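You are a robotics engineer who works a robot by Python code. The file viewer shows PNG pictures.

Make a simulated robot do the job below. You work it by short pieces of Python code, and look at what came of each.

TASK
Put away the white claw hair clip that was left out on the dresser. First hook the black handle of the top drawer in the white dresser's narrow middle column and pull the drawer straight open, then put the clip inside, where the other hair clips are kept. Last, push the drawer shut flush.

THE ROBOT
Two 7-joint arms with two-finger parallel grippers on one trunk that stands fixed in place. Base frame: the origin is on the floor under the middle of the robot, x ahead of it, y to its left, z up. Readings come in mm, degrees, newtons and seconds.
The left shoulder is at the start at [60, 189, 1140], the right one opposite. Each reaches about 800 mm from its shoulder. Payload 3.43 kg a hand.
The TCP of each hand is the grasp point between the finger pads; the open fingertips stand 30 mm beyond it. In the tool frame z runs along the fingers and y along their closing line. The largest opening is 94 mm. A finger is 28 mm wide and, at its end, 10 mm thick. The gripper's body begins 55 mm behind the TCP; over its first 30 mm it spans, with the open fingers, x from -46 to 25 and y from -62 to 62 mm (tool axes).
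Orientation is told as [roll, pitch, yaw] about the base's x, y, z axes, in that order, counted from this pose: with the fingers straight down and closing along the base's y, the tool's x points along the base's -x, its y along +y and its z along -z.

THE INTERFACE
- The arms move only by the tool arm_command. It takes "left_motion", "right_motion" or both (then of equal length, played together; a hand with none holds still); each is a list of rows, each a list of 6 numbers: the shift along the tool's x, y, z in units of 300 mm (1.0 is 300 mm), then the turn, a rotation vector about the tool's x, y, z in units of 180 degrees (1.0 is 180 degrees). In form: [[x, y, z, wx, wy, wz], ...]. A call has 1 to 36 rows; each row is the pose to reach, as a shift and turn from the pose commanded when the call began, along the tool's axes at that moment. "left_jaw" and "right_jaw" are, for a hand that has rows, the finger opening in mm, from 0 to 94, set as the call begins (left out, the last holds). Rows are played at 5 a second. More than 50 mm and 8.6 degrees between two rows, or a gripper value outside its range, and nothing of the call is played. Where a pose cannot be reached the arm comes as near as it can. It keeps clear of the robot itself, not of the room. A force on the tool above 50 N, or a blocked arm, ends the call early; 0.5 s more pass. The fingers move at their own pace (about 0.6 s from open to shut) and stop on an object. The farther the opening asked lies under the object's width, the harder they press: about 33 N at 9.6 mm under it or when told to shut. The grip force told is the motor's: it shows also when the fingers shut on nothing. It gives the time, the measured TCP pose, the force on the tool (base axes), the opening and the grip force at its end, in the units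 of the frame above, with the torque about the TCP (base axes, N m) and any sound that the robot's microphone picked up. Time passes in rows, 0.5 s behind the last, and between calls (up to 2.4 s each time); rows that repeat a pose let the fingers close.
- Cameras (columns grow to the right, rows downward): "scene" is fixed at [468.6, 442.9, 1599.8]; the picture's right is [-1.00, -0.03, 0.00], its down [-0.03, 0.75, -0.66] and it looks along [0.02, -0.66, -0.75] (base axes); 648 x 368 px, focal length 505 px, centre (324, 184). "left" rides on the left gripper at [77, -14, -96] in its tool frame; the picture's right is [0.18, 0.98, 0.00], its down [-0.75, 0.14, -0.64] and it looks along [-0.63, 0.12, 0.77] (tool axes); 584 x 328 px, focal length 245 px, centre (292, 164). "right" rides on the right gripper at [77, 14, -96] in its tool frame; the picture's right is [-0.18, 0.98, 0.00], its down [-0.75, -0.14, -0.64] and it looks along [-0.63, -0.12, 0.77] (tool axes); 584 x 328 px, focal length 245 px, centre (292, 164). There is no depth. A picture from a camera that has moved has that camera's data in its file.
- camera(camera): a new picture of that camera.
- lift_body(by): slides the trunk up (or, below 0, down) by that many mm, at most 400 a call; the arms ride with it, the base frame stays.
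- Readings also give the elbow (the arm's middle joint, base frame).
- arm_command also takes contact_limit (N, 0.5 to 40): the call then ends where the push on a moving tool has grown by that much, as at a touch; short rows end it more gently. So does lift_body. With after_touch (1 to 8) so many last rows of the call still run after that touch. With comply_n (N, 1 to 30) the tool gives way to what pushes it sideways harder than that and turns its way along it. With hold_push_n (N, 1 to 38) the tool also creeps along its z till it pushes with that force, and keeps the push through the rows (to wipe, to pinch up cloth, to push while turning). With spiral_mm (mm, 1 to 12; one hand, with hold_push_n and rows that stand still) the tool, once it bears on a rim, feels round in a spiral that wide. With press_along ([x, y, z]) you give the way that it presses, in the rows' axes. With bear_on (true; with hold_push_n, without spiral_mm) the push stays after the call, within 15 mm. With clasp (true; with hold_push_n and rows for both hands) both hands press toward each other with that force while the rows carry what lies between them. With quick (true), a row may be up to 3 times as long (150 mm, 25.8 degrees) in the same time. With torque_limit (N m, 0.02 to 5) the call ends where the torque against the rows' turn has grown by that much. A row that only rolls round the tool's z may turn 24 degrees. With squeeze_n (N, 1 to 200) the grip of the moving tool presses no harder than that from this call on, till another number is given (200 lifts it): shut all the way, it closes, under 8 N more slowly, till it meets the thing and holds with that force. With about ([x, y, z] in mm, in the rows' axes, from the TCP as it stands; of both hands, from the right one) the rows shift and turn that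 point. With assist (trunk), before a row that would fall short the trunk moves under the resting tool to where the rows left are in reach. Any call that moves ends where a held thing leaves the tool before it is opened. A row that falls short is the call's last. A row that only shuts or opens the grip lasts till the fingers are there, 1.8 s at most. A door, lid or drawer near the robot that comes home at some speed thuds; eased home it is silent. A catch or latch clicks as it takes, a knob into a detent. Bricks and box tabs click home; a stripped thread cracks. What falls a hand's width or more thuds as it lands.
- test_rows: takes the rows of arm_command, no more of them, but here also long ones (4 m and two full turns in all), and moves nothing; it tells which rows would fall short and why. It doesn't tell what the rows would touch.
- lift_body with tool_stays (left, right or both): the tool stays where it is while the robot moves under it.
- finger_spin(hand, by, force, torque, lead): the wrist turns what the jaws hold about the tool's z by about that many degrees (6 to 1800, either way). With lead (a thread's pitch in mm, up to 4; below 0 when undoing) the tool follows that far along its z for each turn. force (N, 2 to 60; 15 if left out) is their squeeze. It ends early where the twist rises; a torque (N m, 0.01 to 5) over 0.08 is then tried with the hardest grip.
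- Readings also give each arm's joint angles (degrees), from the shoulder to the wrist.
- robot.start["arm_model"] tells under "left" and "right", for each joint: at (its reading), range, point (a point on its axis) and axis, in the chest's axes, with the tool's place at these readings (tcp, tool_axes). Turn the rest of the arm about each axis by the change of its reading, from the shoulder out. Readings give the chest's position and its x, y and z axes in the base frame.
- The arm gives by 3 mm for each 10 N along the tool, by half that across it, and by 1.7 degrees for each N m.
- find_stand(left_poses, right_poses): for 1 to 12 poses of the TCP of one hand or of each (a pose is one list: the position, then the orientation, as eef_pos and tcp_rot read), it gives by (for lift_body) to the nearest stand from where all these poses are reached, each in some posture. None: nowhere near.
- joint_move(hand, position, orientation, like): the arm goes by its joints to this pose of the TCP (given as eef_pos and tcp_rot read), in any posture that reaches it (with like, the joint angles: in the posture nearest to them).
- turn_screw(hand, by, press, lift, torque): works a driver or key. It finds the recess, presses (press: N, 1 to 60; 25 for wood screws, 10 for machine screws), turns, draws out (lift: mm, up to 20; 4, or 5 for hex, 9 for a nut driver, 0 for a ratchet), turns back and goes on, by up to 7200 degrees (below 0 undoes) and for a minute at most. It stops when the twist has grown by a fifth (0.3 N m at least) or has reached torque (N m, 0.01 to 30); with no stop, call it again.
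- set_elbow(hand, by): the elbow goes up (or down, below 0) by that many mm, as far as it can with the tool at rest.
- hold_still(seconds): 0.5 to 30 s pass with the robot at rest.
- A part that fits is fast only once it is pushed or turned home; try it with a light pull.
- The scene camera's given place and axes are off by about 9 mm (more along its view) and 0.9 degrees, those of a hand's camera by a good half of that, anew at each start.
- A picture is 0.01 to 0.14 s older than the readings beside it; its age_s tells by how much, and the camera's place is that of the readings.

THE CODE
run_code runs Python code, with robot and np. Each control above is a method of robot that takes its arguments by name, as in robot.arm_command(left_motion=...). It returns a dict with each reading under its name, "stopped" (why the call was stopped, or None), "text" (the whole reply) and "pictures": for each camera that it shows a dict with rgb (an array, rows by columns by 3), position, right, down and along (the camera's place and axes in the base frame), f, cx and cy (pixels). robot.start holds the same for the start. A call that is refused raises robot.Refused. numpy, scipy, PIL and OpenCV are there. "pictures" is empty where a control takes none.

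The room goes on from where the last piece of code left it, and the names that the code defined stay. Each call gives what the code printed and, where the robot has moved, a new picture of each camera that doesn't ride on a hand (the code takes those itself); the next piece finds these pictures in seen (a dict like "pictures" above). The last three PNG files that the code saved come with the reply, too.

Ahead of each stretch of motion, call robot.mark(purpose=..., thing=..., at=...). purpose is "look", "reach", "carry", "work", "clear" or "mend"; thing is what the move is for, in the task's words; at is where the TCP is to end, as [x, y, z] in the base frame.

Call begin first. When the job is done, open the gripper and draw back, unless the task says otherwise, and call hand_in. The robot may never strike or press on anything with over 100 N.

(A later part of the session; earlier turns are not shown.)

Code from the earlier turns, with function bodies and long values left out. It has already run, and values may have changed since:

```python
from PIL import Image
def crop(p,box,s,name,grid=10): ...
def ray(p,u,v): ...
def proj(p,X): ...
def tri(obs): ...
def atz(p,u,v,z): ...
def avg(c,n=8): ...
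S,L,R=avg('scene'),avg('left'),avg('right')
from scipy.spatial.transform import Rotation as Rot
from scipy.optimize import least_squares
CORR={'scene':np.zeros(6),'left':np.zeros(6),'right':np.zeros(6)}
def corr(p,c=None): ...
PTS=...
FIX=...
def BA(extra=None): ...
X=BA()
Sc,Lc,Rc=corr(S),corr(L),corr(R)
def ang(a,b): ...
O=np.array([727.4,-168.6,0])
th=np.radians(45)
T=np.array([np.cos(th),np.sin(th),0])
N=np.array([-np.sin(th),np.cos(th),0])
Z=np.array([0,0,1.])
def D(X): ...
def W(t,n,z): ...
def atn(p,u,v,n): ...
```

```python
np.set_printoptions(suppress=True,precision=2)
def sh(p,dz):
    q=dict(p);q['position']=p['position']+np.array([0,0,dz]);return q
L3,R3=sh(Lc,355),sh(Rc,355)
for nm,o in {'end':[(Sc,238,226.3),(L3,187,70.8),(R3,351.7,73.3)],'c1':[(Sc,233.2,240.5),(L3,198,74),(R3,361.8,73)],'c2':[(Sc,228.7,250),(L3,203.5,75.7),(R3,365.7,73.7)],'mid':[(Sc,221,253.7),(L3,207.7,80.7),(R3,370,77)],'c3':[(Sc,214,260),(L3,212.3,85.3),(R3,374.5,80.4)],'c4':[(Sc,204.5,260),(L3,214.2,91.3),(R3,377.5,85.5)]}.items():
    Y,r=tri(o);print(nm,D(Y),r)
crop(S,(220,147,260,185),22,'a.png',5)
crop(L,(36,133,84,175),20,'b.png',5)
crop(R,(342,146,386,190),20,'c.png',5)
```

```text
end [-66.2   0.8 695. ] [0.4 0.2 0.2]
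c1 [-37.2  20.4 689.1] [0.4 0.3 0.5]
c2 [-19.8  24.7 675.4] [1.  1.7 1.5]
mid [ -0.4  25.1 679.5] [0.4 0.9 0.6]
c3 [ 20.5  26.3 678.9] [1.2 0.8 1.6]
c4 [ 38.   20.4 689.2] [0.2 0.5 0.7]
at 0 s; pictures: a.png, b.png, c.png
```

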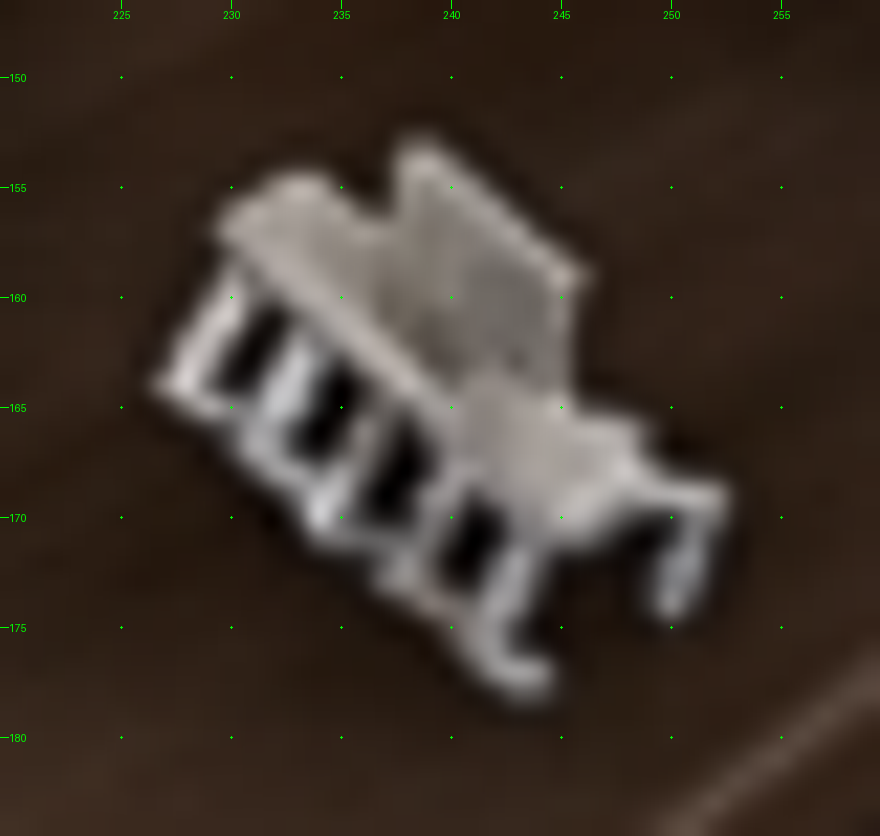

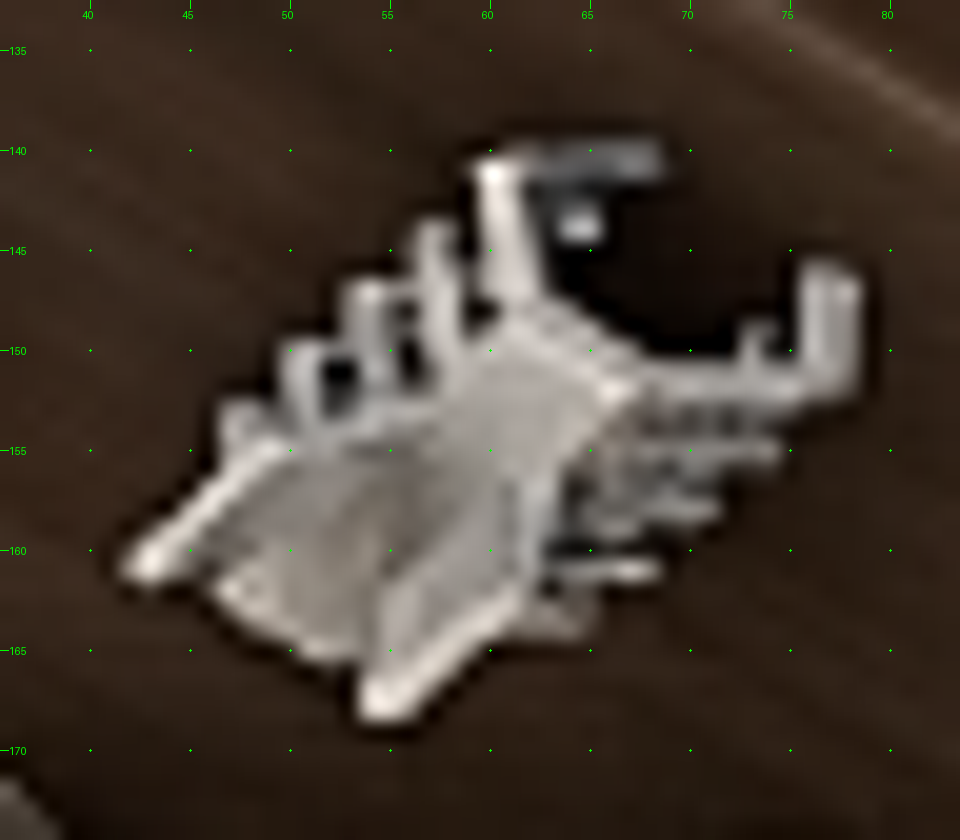

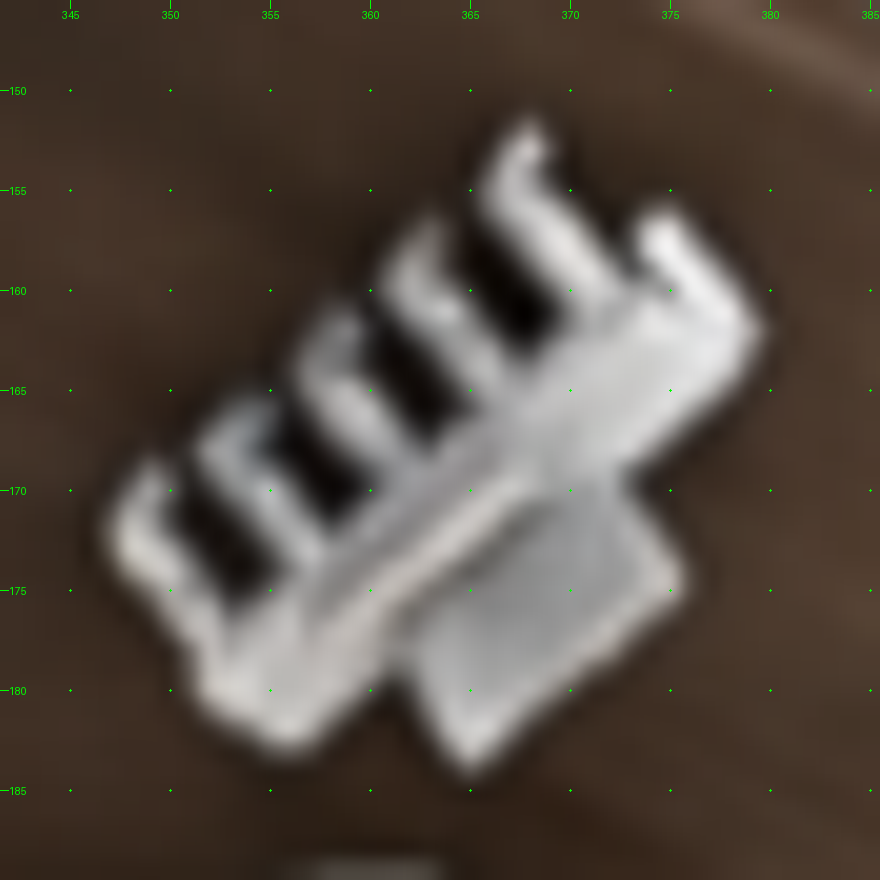

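```python
C={}
for nm,o in {'wingR front':[(Sc,245.3,159),(Lc,49,155),(Rc,367.7,169.3)],'wingR back':[(Sc,238.5,153.7),(Lc,43,160.5),(Rc,357.7,177.3)],
'wingL front':[(Sc,238.5,164.3),(Lc,61,162.5),(Rc,375,174.5)],'wingL back':[(Sc,231.8,158.5),(Lc,54.5,167.7),(Rc,365,183)],
'kneeR front':[(Sc,252,169),(Lc,60,141),(Rc,366.3,155.3)],'kneeL front':[(Sc,241.3,175.3),(Lc,77,152)],'kneeR back':[(Lc,47.3,153.3),(Rc,347.5,172)],'kneeL back':[(Sc,227.3,164),(Lc,65,163.7)],
'footR':[(Sc,250,174.3),(Lc,68,140.5),(Rc,368,152.3)],'footL':[(Sc,244,177.3),(Lc,77,146.3)],
'pig ear':[(Sc,190,128),(Lc,39,233)]}.items():
    Y,r=tri(o);C[nm]=Y;print(nm,Y,D(Y),r)
for a in ('wingR','wingL','kneeR','kneeL'): print(a,ang(C[a+' front'],C[a+' back']))
print('polish',atz(Sc,195,200,806),D(atz(Sc,195,200,806)))
print('pig leg',atz(Sc,202,166,803),D(atz(Sc,202,166,803)))
print('case',D(X['case c1']),D(X['case c2']))
```

```text
wingR front [ 656.5 -281.3  843.8] [-129.8  -29.6  843.8] [0.1 0.4 0.5]
wingR back [ 673.5 -298.1  842.2] [-129.7  -53.5  842.2] [0.3 0.4 0.4]
wingL front [ 670.2 -267.9  843.2] [-110.7  -29.8  843.2] [1.9 1.3 0.8]
wingL back [ 687.  -284.9  842.7] [-110.8  -53.7  842.7] [2.  0.6 1.5]
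kneeR front [ 645.2 -277.6  818. ] [-135.2  -19.   818. ] [0.7 0.2 0.7]
kneeL front [ 664.  -255.4  820.4] [-106.2  -16.5  820.4] [0.3 0.3]
kneeR back [ 680.  -311.7  817.2] [-134.7  -67.7  817.2] [0.1 0.1]
kneeL back [ 699.5 -288.7  818.6] [-104.7  -65.2  818.6] [0.2 0.2]
footR [ 649.4 -272.1  807.4] [-128.3  -18.   807.4] [0.6 1.2 0.8]
footL [ 660.3 -260.6  809.2] [-112.5  -17.6  809.2] [0. 0.]
pig ear [ 756.1 -277.4  930.5] [-56.6 -97.2 930.5] [0.4 0.4]
wingR (np.float64(-44.66), np.float64(24.0))
wingL (np.float64(-45.34), np.float64(23.9))
kneeR (np.float64(-44.42), np.float64(48.7))
kneeL (np.float64(-43.17), np.float64(48.7))
polish [ 752.5 -196.4  806. ] [ -1.9 -37.4 806. ]
pig leg [ 758.4 -295.3  803. ] [ -67.7 -111.5  803. ]
case [-280.8  -27.8  852.1] [-211.   -42.1  852.4]
at 0 s; pictures: none, as the robot has not moved
```

```python
R0=np.diag([-1.,1,-1])
def rpy2R(r): return Rot.from_euler('xyz',r,degrees=True).as_matrix()@R0
def R2rpy(M): return Rot.from_matrix(M@R0.T).as_euler('xyz',degrees=True)
def rot(ax,deg): return Rot.from_rotvec(np.array(ax,float)*np.radians(deg)).as_matrix()
AM=robot.start['arm_model'];CH0=np.array(robot.start['chest position']);CHA=np.array(robot.start['chest axes']).T
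def fk(h,q,dz=0):
    m=AM[h];M=np.eye(3);p=np.zeros(3);pts=[]
    for a,pt,ax,qi in zip(m['at'],m['point'],m['axis'],q):
        pt=np.array(pt);pts.append(M@pt+p);Ri=rot(np.array(ax)/np.linalg.norm(ax),qi-a)
        p=p+M@(pt-Ri@pt);M=M@Ri
    ch=CH0+[0,0,dz]
    return CHA@(M@m['tcp']+p)+ch, CHA@M@np.array(m['tool_axes']).T, np.array(pts)@CHA.T+ch
def ik(h,p,M,dz,q0=None):
    m=AM[h];lo,hi=np.array(m['range']).T;q0=np.clip(m['at'] if q0 is None else q0,lo+.1,hi-.1)
    def f(q):
        a,B,_=fk(h,q,dz);return np.r_[a-p,Rot.from_matrix(B@M.T).as_rotvec()*200,(q-q0)*.005]
    s=least_squares(f,q0,bounds=(lo,hi));return s.x,np.linalg.norm(s.fun[:6])
def hookR(phi,lean):
    z=-N*np.cos(np.radians(phi))-Z*np.sin(np.radians(phi));x=-T;y=np.cross(z,x)
    return np.array([x,y,z]).T@rot([0,1,0],-lean)
def clipR(al):
    z=-N*np.sin(np.radians(al))-Z*np.cos(np.radians(al));y=T;x=np.cross(y,z)
    return np.array([x,y,z]).T
print(fk('left',AM['left']['at'])[:2])
B=W(0,25,678)
for dz in (-150,-200,-250,-300):
    for phi,lean in ((45,0),(45,8),(45,15),(50,10)):
        M=hookR(phi,lean);p=B-17*M[:,2]
        q,e=ik('left',p,M,dz);q2,e2=ik('left',p+240*N,M,dz,q)
        print(dz,phi,lean,q.round(),round(e,1),q2.round(),round(e2,1))
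    for al in (20,30):
        M=clipR(al);p=W(-120.2,-41.7,818)-25*M[:,2]
        q,e=ik('right',p,M,dz);print('   clip',al,q.round(),round(e,1))
M=hookR(45,8);p=B-17*M[:,2];M2=clipR(25);p2=W(-120.2,-41.7,818)-25*M2[:,2]
def pose(p,M): return [float(v) for v in np.r_[p,R2rpy(M)]]
print(robot.find_stand(left_poses=[pose(p,M),pose(p+240*N,M)],right_poses=[pose(p2,M2)])['text'])
```

```text
(array([ 403.38,   84.51, 1079.86]), array([[-1., -0.,  0.],
       [-0.,  1.,  0.],
       [-0.,  0., -1.]]))
-150 45 0 [-23. 105. -12.  20.  33.  27.  44.] 10.1 [ -9.  23.  95.  26.  96.  25. -33.] 0.0
-150 45 8 [-26. 105. -12.  20.  15.  22.  63.] 2.6 [-13.  19.  95.  33. 126.  18. -60.] 0.0
-150 45 15 [-29. 103. -10.  22. -10.  18.  88.] 0.0 [-17.  51.  25.  98.  -8. -41.  77.] 0.0
-150 50 10 [-27. 104. -12.  20.   4.  26.  73.] 9.8 [-16.  53.  18. 100. -18. -32.  83.] 0.0
   clip 20 [  4.  60.   4.  49. -16.  53.  49.] 0.0
   clip 30 [  1.  50.  16.  55. -32.  41.  64.] 0.0
-200 45 0 [-23. 100. -12.  20.  29.  33.  49.] 0.7 [ -9.  11.  95.  34.  87.  25. -24.] 0.0
-200 45 8 [-26.  88.  -5.  34.  18.  18.  59.] 0.0 [-13.   7.  95.  41. 114.  16. -48.] 0.0
-200 45 15 [-29.  90. -12.  43. 164. -13. -86.] 1.0 [-17.  12.  82.  58. 164.  19. -94.] 0.0
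-200 50 10 [-27.  99. -12.  20.   3.  32.  74.] 1.1 [-16.  45.  16. 105. -20. -27.  86.] 0.0
   clip 20 [  4.  62. -12.  59. -16.  55.  48.] 5.1
   clip 30 [  1.  47.  11.  56. -29.  46.  60.] 0.0
-250 45 0 [-23.  85.  -6.  32.  32.  30.  46.] 0.0 [ -9.   1.  92.  42.  78.  25. -14.] 0.0
-250 45 8 [-26.  79.  -3.  40.  17.  19.  60.] 0.0 [-13.  -3.  95.  45.  93.  15. -26.] 0.0
-250 45 15 [-29.  76.   2.  40. -12.  16.  90.] 0.0 [-17.  30.  29. 103. -10. -30.  80.] 0.0
-250 50 10 [-27.  85.  -7.  31.   3.  30.  73.] 0.0 [-16.  37.  14. 109. -25. -22.  91.] 0.0
   clip 20 [  4.  56. -12.  62. -15.  55.  47.] 16.9
   clip 30 [  1.  46.   6.  55. -26.  52.  56.] 0.0
-300 45 0 [-23.  79.  -6.  35.  29.  33.  49.] 0.0 [ -9.  -2.  79.  57.  76.  25. -11.] 0.0
-300 45 8 [-26.  73.  -3.  42.  15.  23.  63.] 0.0 [-13. -12.  95.  47.  66.  16.   2.] 0.0
-300 45 15 [-29.  70.   1.  43. -10.  19.  88.] 0.0 [-17.  24.  25. 107. -13. -23.  83.] 0.0
-300 50 10 [-27.  79.  -7.  33.   3.  34.  74.] 0.0 [-16. -10.  89.  49.  42.  14.  27.] 0.0
   clip 20 [  4.  51. -12.  64. -15.  55.  46.] 30.4
   clip 30 [  2.  51. -12.  64. -24.  55.  53.] 7.0
by: None
at 0 s; pictures: scene
```

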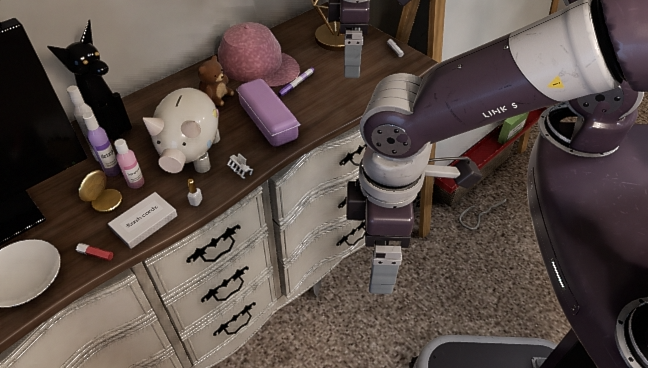

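```python
import time
t0=time.time()
for phi,lean in ((45,0),(45,8),(45,15),(40,0),(40,8),(35,0),(35,10)):
    M=hookR(phi,lean);p=B-17*M[:,2]
    print('L',phi,lean,robot.find_stand(left_poses=[pose(p,M)])['text'],robot.find_stand(left_poses=[pose(p,M),pose(p+240*N,M)])['text'])
for phi,lean in ((45,0),(45,10),(50,0)):
    M=hookR(phi,lean);p=B-17*M[:,2]
    print('R',phi,lean,robot.find_stand(right_poses=[pose(p,M)])['text'],robot.find_stand(right_poses=[pose(p,M),pose(p+240*N,M)])['text'])
for al in (15,20,25,30,35):
    M2=clipR(al);p2=W(-120.2,-41.7,818)-25*M2[:,2]
    print('clip',al,robot.find_stand(right_poses=[pose(p2,M2)])['text'])
print(time.time()-t0)
```

```text
L 45 0 by: None by: None
L 45 8 by: None by: None
L 45 15 by: None by: None
L 40 0 by: None by: None
L 40 8 by: -300.0 by: -300.0
L 35 0 by: -300.0 by: -300.0
L 35 10 by: -300.0 by: -300.0
R 45 0 by: -300.0 by: None
R 45 10 by: -300.0 by: None
R 50 0 by: None by: None
clip 15 by: None
clip 20 by: -100.0
clip 25 by: -100.0
clip 30 by: -100.0
clip 35 by: -100.0
2.0744290351867676
at 0 s; pictures: scene
```

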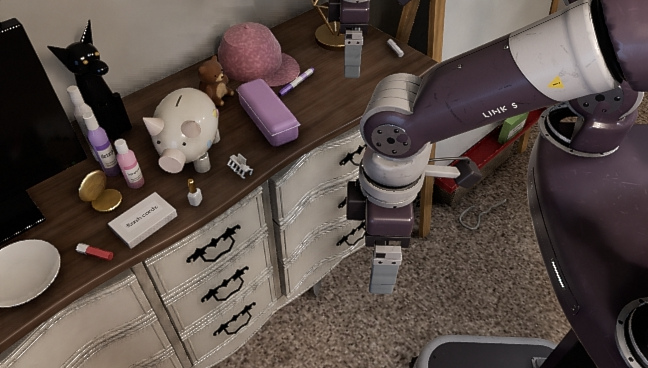

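```python
st=robot.start
CMD={h:(np.array(st[h+'_eef_pos'],float),rpy2R(st[h+'_tcp_rot'])) for h in ('left','right')}
def row(h,p,M):
    p0,M0=CMD[h]
    return [float(v) for v in np.r_[M0.T@(p-p0)/300,Rot.from_matrix(M0.T@M).as_rotvec()/np.pi]]
for dz in (220,260,300):
  for phi,lean in ((45,0),(45,8),(42,5),(40,0)):
    M=hookR(phi,lean);p=B-17*M[:,2]+Z*dz
    r=robot.test_rows(left_motion=[row('left',p-70*M[:,2],M),row('left',p,M),row('left',p+240*N,M),row('left',p-8*N,M)])
    print(dz,phi,lean,r['text'])
```

```text
220 45 0 left hand would fall short: row 4 (row 4: the arm is stretched; short by 4.0 mm and 0.0 degrees; the last pose is in reach with the trunk moved by -50.0 mm; with assist the robot looks for a place from which the rows are in reach)
220 45 8 every row is in reach
220 42 5 every row is in reach
220 40 0 every row is in reach
260 45 0 every row is in reach
260 45 8 every row is in reach
260 42 5 every row is in reach
260 40 0 every row is in reach
300 45 0 every row is in reach
300 45 8 every row is in reach
300 42 5 every row is in reach
300 40 0 every row is in reach
at 0 s; pictures: scene
```

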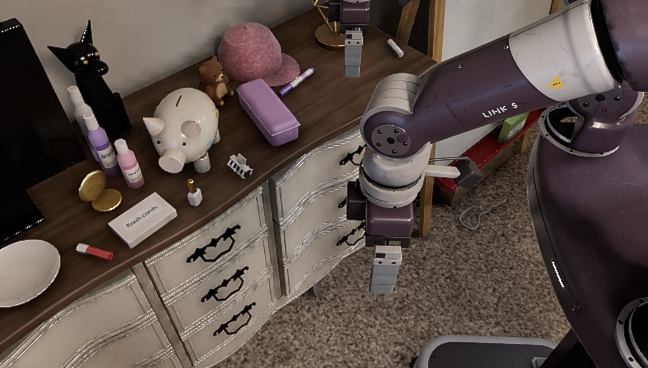

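```python
from scipy.spatial.transform import Slerp
from scipy.interpolate import PchipInterpolator
DZ=-220
MH=hookR(44,6)
for al in (28,32,36,40):
    M=clipR(al);g=W(-120.2,-41.7,818)-25*M[:,2]
    out=[]
    for p in (g,g-90*M[:,2],g+Z*40+N*20):
        q,e=ik('right',p,M,DZ);out.append((q.round().tolist(),round(e,1)))
    print(al,out)
    print(robot.test_rows(right_motion=[row('right',p-DZ*Z,M) for p in (g-90*M[:,2],g,g+Z*40+N*20)])['text'])
for t,n in ((-60,100),(0,100),(60,100),(0,160),(80,160)):
  for al in (15,30):
    M=clipR(al);q,e=ik('right',W(t,n,665),M,DZ);print(t,n,al,q.round(),round(e,1))
def path(h,wps,n=None,vmax=38,wmax=7):
    ps=[CMD[h][0]]+[np.array(w[0],float) for w in wps];Ms=[CMD[h][1]]+[w[1] for w in wps]
    seg=[max(np.linalg.norm(ps[i+1]-ps[i])/vmax,np.degrees(Rot.from_matrix(Ms[i].T@Ms[i+1]).magnitude())/wmax,1e-3) for i in range(len(wps))]
    s=np.r_[0,np.cumsum(seg)]
    if n is None: n=int(min(36,max(2,np.ceil(s[-1]*1.4))))
    v=np.minimum(1,np.minimum(np.arange(n)+.5,n-np.arange(n)-.5)/(n*.27));u=np.minimum(np.cumsum(v)/v.sum()*s[-1],s[-1])
    pp=PchipInterpolator(s,np.array(ps)@np.array([T,N,Z]).T)(u)@np.array([T,N,Z]);MM=Slerp(s,Rot.from_matrix(Ms))(u).as_matrix()
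    return [row(h,a,b) for a,b in zip(pp,MM)]
def rep(r):
    global last; last=r
    print('t',r['t'],'stopped',r['stopped'],'chest',r['chest position'],{k:v for k,v in r.items() if 'sound' in k or 'heard' in k})
    for h in ('left','right'):
        F=np.array(r[h+'_ft_force'])
        print(h,r[h+'_eef_pos'],'D',D(r[h+'_eef_pos']),r[h+'_tcp_rot'],'F(t,n,z)',np.array([F@T,F@N,F[2]]).round(1),'w',r[h+'_width'],r[h+'_finger_force'],r[h+'_joint angles'])
def meas(h): return np.array(last[h+'_eef_pos'],float),rpy2R(last[h+'_tcp_rot'])
MC=clipR(38);GC=W(-120.2,-41.7,818)
preL=B-17*MH[:,2]-65*MH[:,2];preR=GC-115*MC[:,2]
rl=path('left',[(preL-DZ*Z,MH)]);rr=path('right',[(preR-DZ*Z,MC)],n=len(rl))
print(len(rl),robot.test_rows(left_motion=rl,right_motion=rr)['text'],D(preL),D(preR))
```

```text
28 [([2.0, 49.0, 7.0, 55.0, -24.0, 51.0, 56.0], np.float64(0.0)), ([-1.0, 46.0, -12.0, 72.0, -24.0, 55.0, 57.0], np.float64(3.7)), ([0.0, 43.0, 7.0, 58.0, -24.0, 54.0, 56.0], np.float64(0.0))]
right hand would fall short: row 1 (row 1: joint 6 at its end (1 is at the shoulder); short by 8.0 mm and 2.0 degrees; another posture of the arm reaches the last pose; with assist the robot looks for a place from which the rows are in reach)
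32 [([1.0, 45.0, 12.0, 57.0, -31.0, 47.0, 61.0], np.float64(0.0)), ([-3.0, 34.0, 10.0, 64.0, -29.0, 53.0, 62.0], np.float64(0.0)), ([-1.0, 40.0, 11.0, 60.0, -30.0, 50.0, 61.0], np.float64(0.0))]
every row is in reach
36 [([-0.0, 41.0, 18.0, 57.0, -37.0, 43.0, 68.0], np.float64(0.0)), ([-5.0, 30.0, 16.0, 66.0, -36.0, 49.0, 69.0], np.float64(0.0)), ([-2.0, 36.0, 16.0, 61.0, -36.0, 47.0, 67.0], np.float64(0.0))]
every row is in reach
40 [([-1.0, 37.0, 26.0, 55.0, -44.0, 41.0, 75.0], np.float64(0.0)), ([-6.0, 25.0, 23.0, 66.0, -43.0, 47.0, 76.0], np.float64(0.0)), ([-3.0, 32.0, 22.0, 60.0, -43.0, 44.0, 74.0], np.float64(0.0))]
every row is in reach
-60 100 15 [ -9.  58.  15.  58. -18.  42.  68.] 0.0
-60 100 30 [-14.  47.  38.  48. -44.  38.  92.] 0.0
0 100 15 [-13.  81.  -8.  45. -16.  55.  66.] 0.0
0 100 30 [-17.  67.  16.  43. -38.  47.  87.] 0.0
60 100 15 [-16.  89. -12.  35. -15.  55.  67.] 28.7
60 100 30 [-20.  91. -12.  34. -33.  55.  80.] 13.4
0 160 15 [-18.  65.  10.  51. -18.  48.  75.] 0.0
0 160 30 [-23.  57.  25.  48. -41.  45.  96.] 0.0
80 160 15 [-21.  87. -12.  39. -16.  55.  74.] 24.9
80 160 30 [-26.  89. -12.  39. -34.  55.  87.] 13.9
14 every row is in reach [ -8.6  83.7 734.6] [-120.2   29.1  908.6]
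at 0 s; pictures: scene
```

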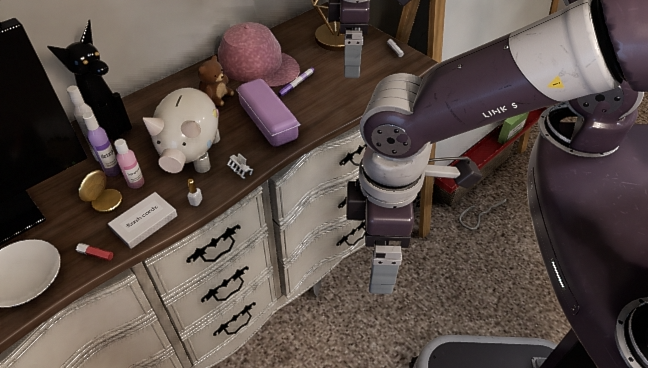

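```python
MC=clipR(32);preR=GC-112*MC[:,2]
rl=path('left',[(preL-DZ*Z,MH)]);rr=path('right',[(preR-DZ*Z,MC)],n=len(rl))
tx=robot.test_rows(left_motion=rl,right_motion=rr)['text'];print(tx)
assert 'every row' in tx
robot.mark(purpose='reach',thing='black handle of the top middle drawer',at=preL.tolist())
r=robot.arm_command(left_motion=rl,right_motion=rr,left_jaw=20,right_jaw=56);rep(r)
CMD['left']=(preL-DZ*Z,MH);CMD['right']=(preR-DZ*Z,MC)
def snap(c,n=1):
    p=avg(c,n);p['cam']=c;return p
L1,R1,S1=snap('left'),snap('right'),snap('scene')
def big(p,name,s=2): Image.fromarray(p['rgb']).resize((p['rgb'].shape[1]*s,p['rgb'].shape[0]*s),Image.LANCZOS).save(name)
big(L1,'a.png');big(R1,'b.png')
print(r['text'])
```

```text
every row is in reach
t 4.0 stopped None chest [3.0, -0.9, 1140.8] {}
left [661.0, -114.4, 956.9] D [ -8.6  85.3 956.9] [-46.3, -4.3, 49.3] F(t,n,z) [ 0.7 -0.7  0.8] w 20.3 0.1 [-24.0, 54.7, 19.8, 54.1, 59.0, 10.7, 16.7]
right [627.8, -240.5, 1134.0] D [-121.3   19.6 1134. ] [0.1, -32.0, -45.1] F(t,n,z) [ 0.9  0.1 -0.4] w 56.0 0.1 [-3.0, 34.1, 8.7, 66.2, -30.0, 52.3, 62.7]
t: 4.0
left_eef_pos: [661.0, -114.4, 956.9]
left_tcp_rot: [-46.3, -4.3, 49.3]
left_ft_force: [1.0, 0.0, 0.8]
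left_wrist_torque: [0.07, -0.01, -0.03]
left_width: 20.3
left_finger_force: 0.1
left_joint angles: [-24.0, 54.7, 19.8, 54.1, 59.0, 10.7, 16.7]
left_elbow: [328.3, 69.0, 1242.6]
right_eef_pos: [627.8, -240.5, 1134.0]
right_tcp_rot: [0.1, -32.0, -45.1]
right_ft_force: [0.6, 0.7, -0.4]
right_wrist_torque: [0.01, 0.0, 0.01]
right_width: 56.0
right_finger_force: 0.1
right_joint angles: [-3.0, 34.1, 8.7, 66.2, -30.0, 52.3, 62.7]
right_elbow: [282.1, -175.3, 1364.0]
left joints allow a turn about the tool's z of: [230.0, -170.0]
right joints allow a turn about the tool's z of: [110.0, -230.0]
trunk travel left (down, up): [-712.0, 278.0]
chest position: [3.0, -0.9, 1140.8]
chest axes: [[1.0, 0.0, -0.0023], [0.0, 1.0, 0.0006], [0.0023, -0.0006, 1.0]]
at 4 s; pictures: scene, a.png, b.png
```

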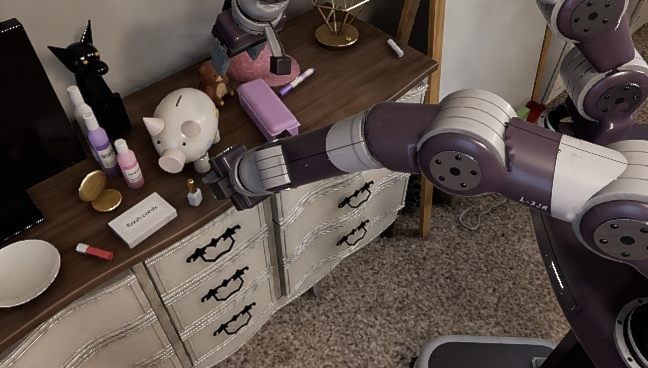

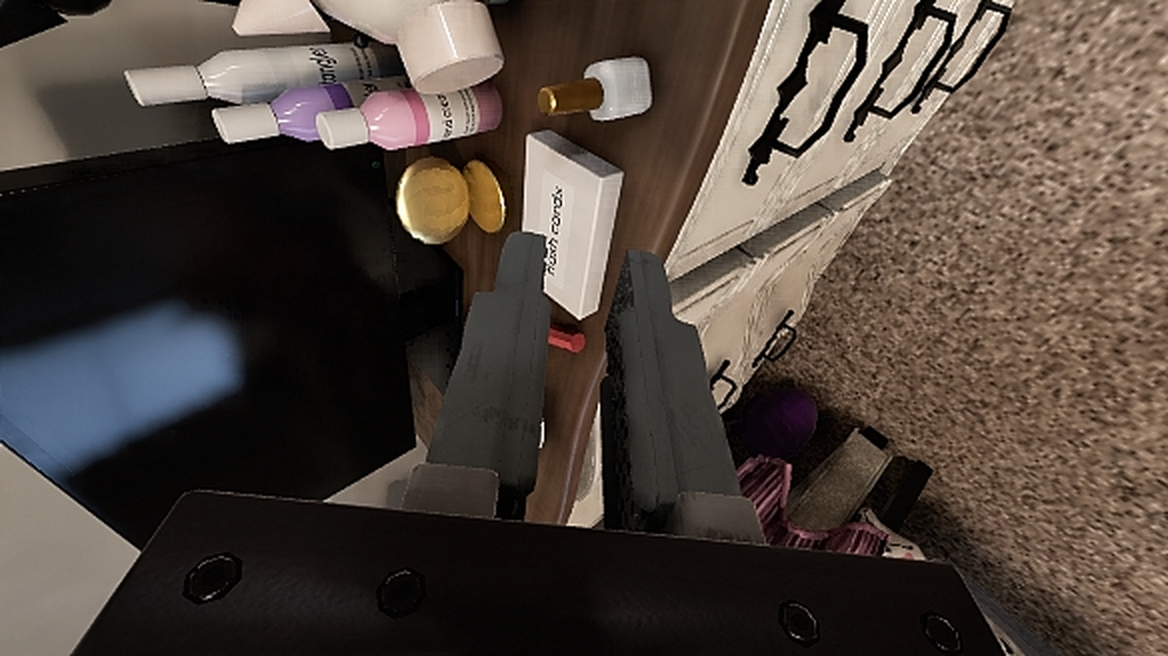

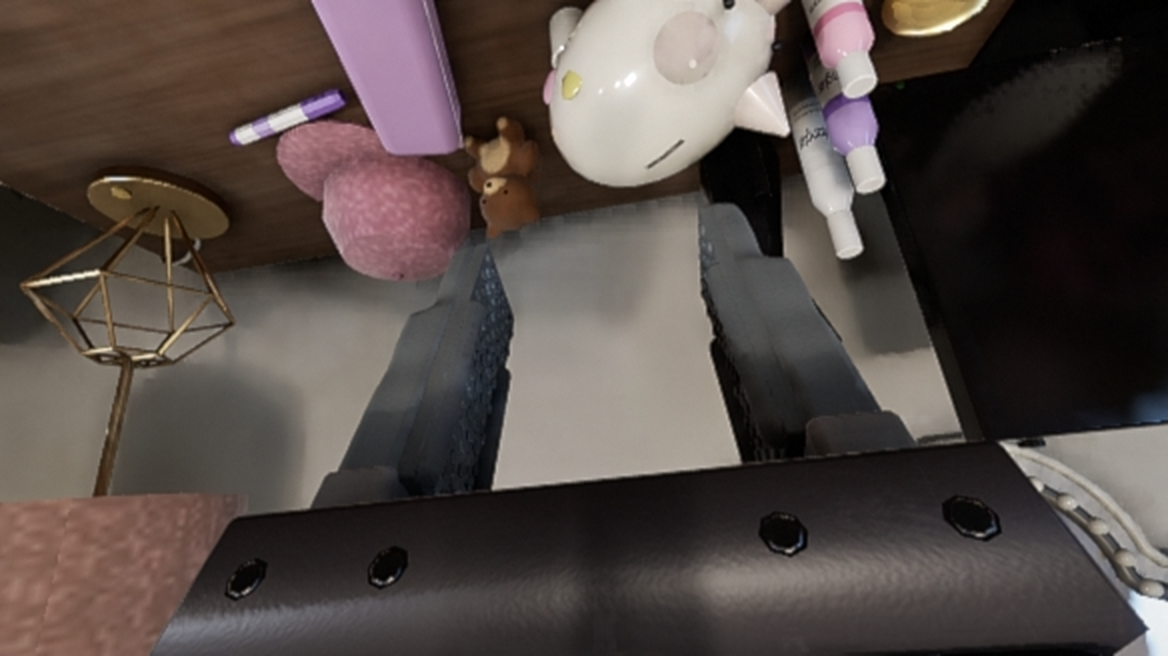

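```python
print([proj(corr(L1),W(*c)).round(1)*2 for c in ((-37.5,20.4,689),(-20,25,677),(0,25,679.5),(20,25,677),(37.5,20.4,689),(66,0,695))])
robot.mark(purpose='reach',thing='black handle of the top middle drawer',at=preL.tolist())
r=robot.lift_body(by=DZ);rep(r)
CMD['left']=(preL,MH);CMD['right']=(preR,MC)
L2,R2,S2=snap('left',4),snap('right',4),snap('scene',4)
big(L2,'a.png');big(R2,'b.png')
```

```text
[array([851.4,  32.8]), array([849.6,  66.6]), array([829.8, 100.8]), array([815. , 130.8]), array([787.6, 155.8]), array([741.2, 180.6])]
t 7.4 stopped None chest [1.3, -0.9, 920.4] {}
left [661.4, -113.7, 736.6] D [ -7.8  85.5 736.6] [-46.3, -4.3, 49.2] F(t,n,z) [-0.2 -0.8  0. ] w 20.3 0.0 [-23.9, 55.0, 19.0, 54.6, 59.3, 10.7, 16.4]
right [628.3, -239.4, 914.9] D [-120.1   20.   914.9] [0.1, -32.0, -45.1] F(t,n,z) [ 1.  -0.3  1.4] w 56.0 0.1 [-3.0, 33.9, 9.2, 65.7, -29.9, 52.4, 62.6]
at 7 s; pictures: scene, a.png, b.png
```

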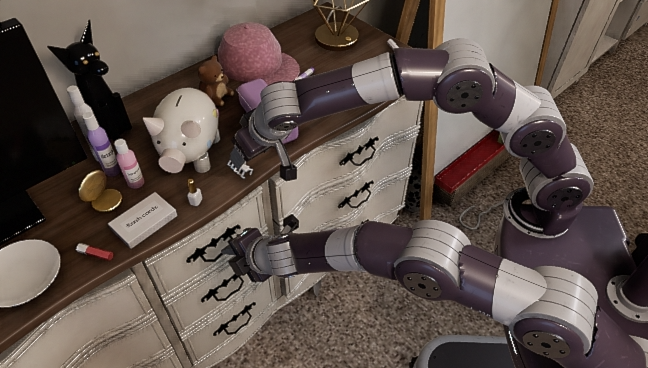

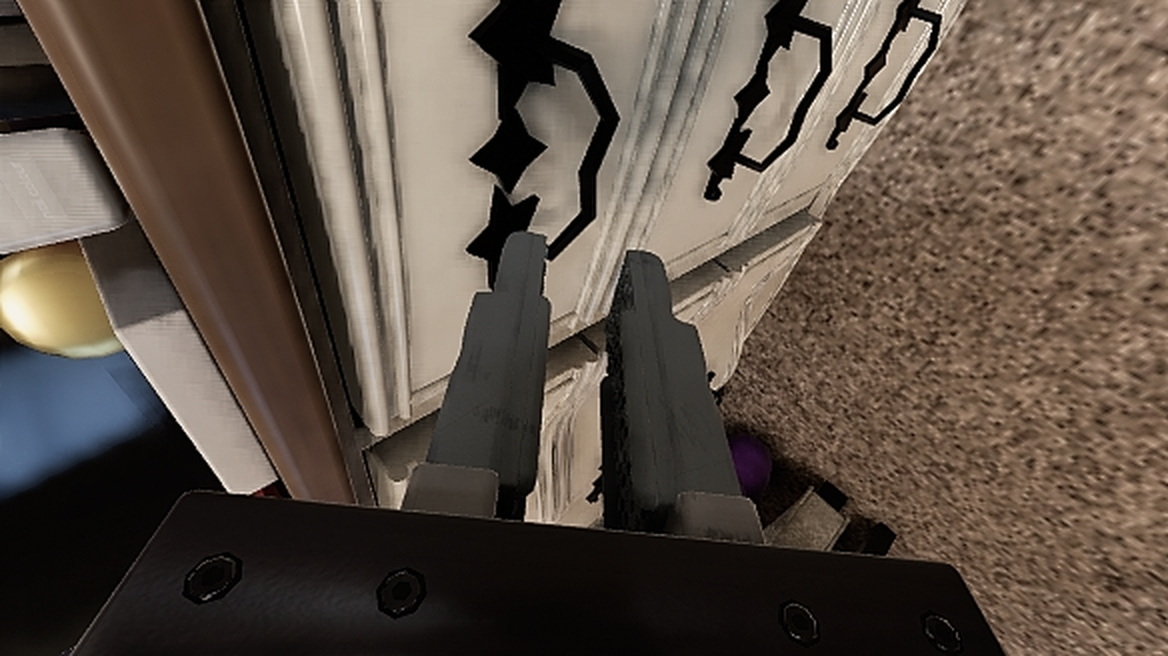

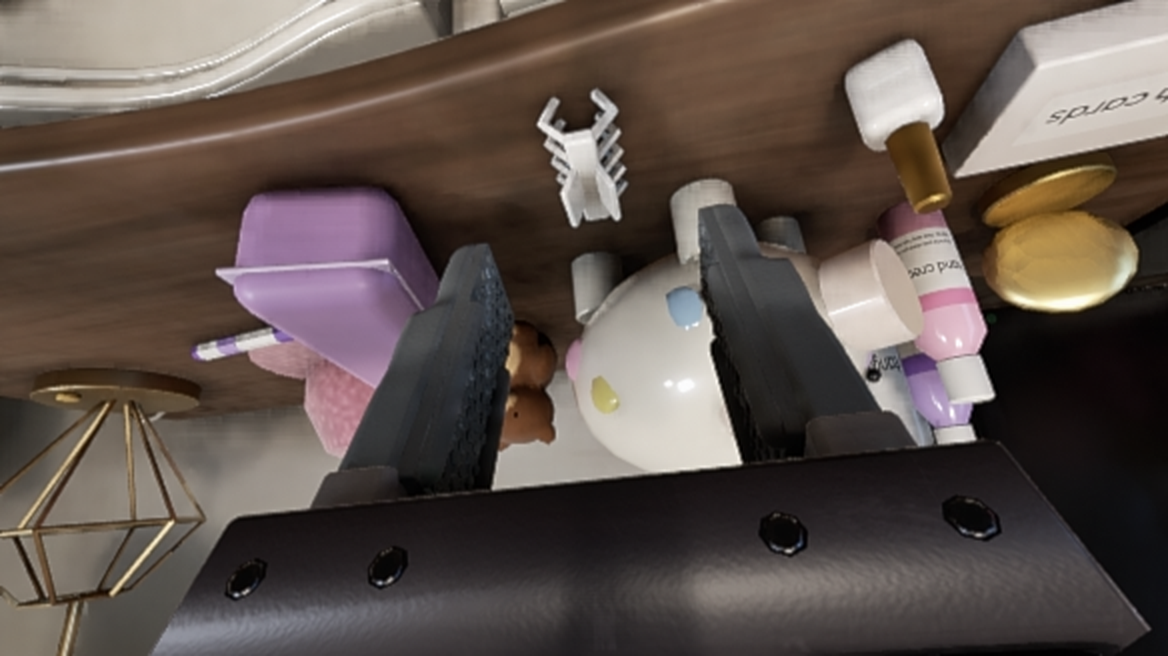

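```python
crop(L2,(220,0,480,160),5,'a.png')
crop(L1,(360,0,520,105),8,'b.png')
crop(R2,(255,35,330,125),11,'c.png',5)
print([proj(corr(L2),W(*c)).round(1) for c in ((-37.5,20.4,689),(-20,25,677),(0,25,679.5),(20,25,677),(37.5,20.4,689),(66,0,695),(66,0,522),(66,0,339))])
print({k:proj(corr(R2),v).round(1) for k,v in C.items()})
```

```text
[array([281.6,  35.9]), array([294.8,  63.2]), array([287.2,  89.7]), array([285.2, 111. ]), array([267.8, 129.4]), array([245.8, 142.9]), array([351.6,  98.1]), array([411.2,  72.8])]
{'wingR front': array([279.3,  99.8]), 'wingR back': array([284.8, 113.2]), 'wingL front': array([303.2,  95.2]), 'wingL back': array([306. , 110.3]), 'kneeR front': array([267.4,  65.6]), 'kneeL front': array([303.7,  58.9]), 'kneeR back': array([280.3,  99. ]), 'kneeL back': array([310.7,  93.4]), 'footR': array([274.7,  52.4]), 'footL': array([294.4,  50. ]), 'pig ear': array([381.4, 209.8])}
at 7 s; pictures: a.png, b.png, c.png
```

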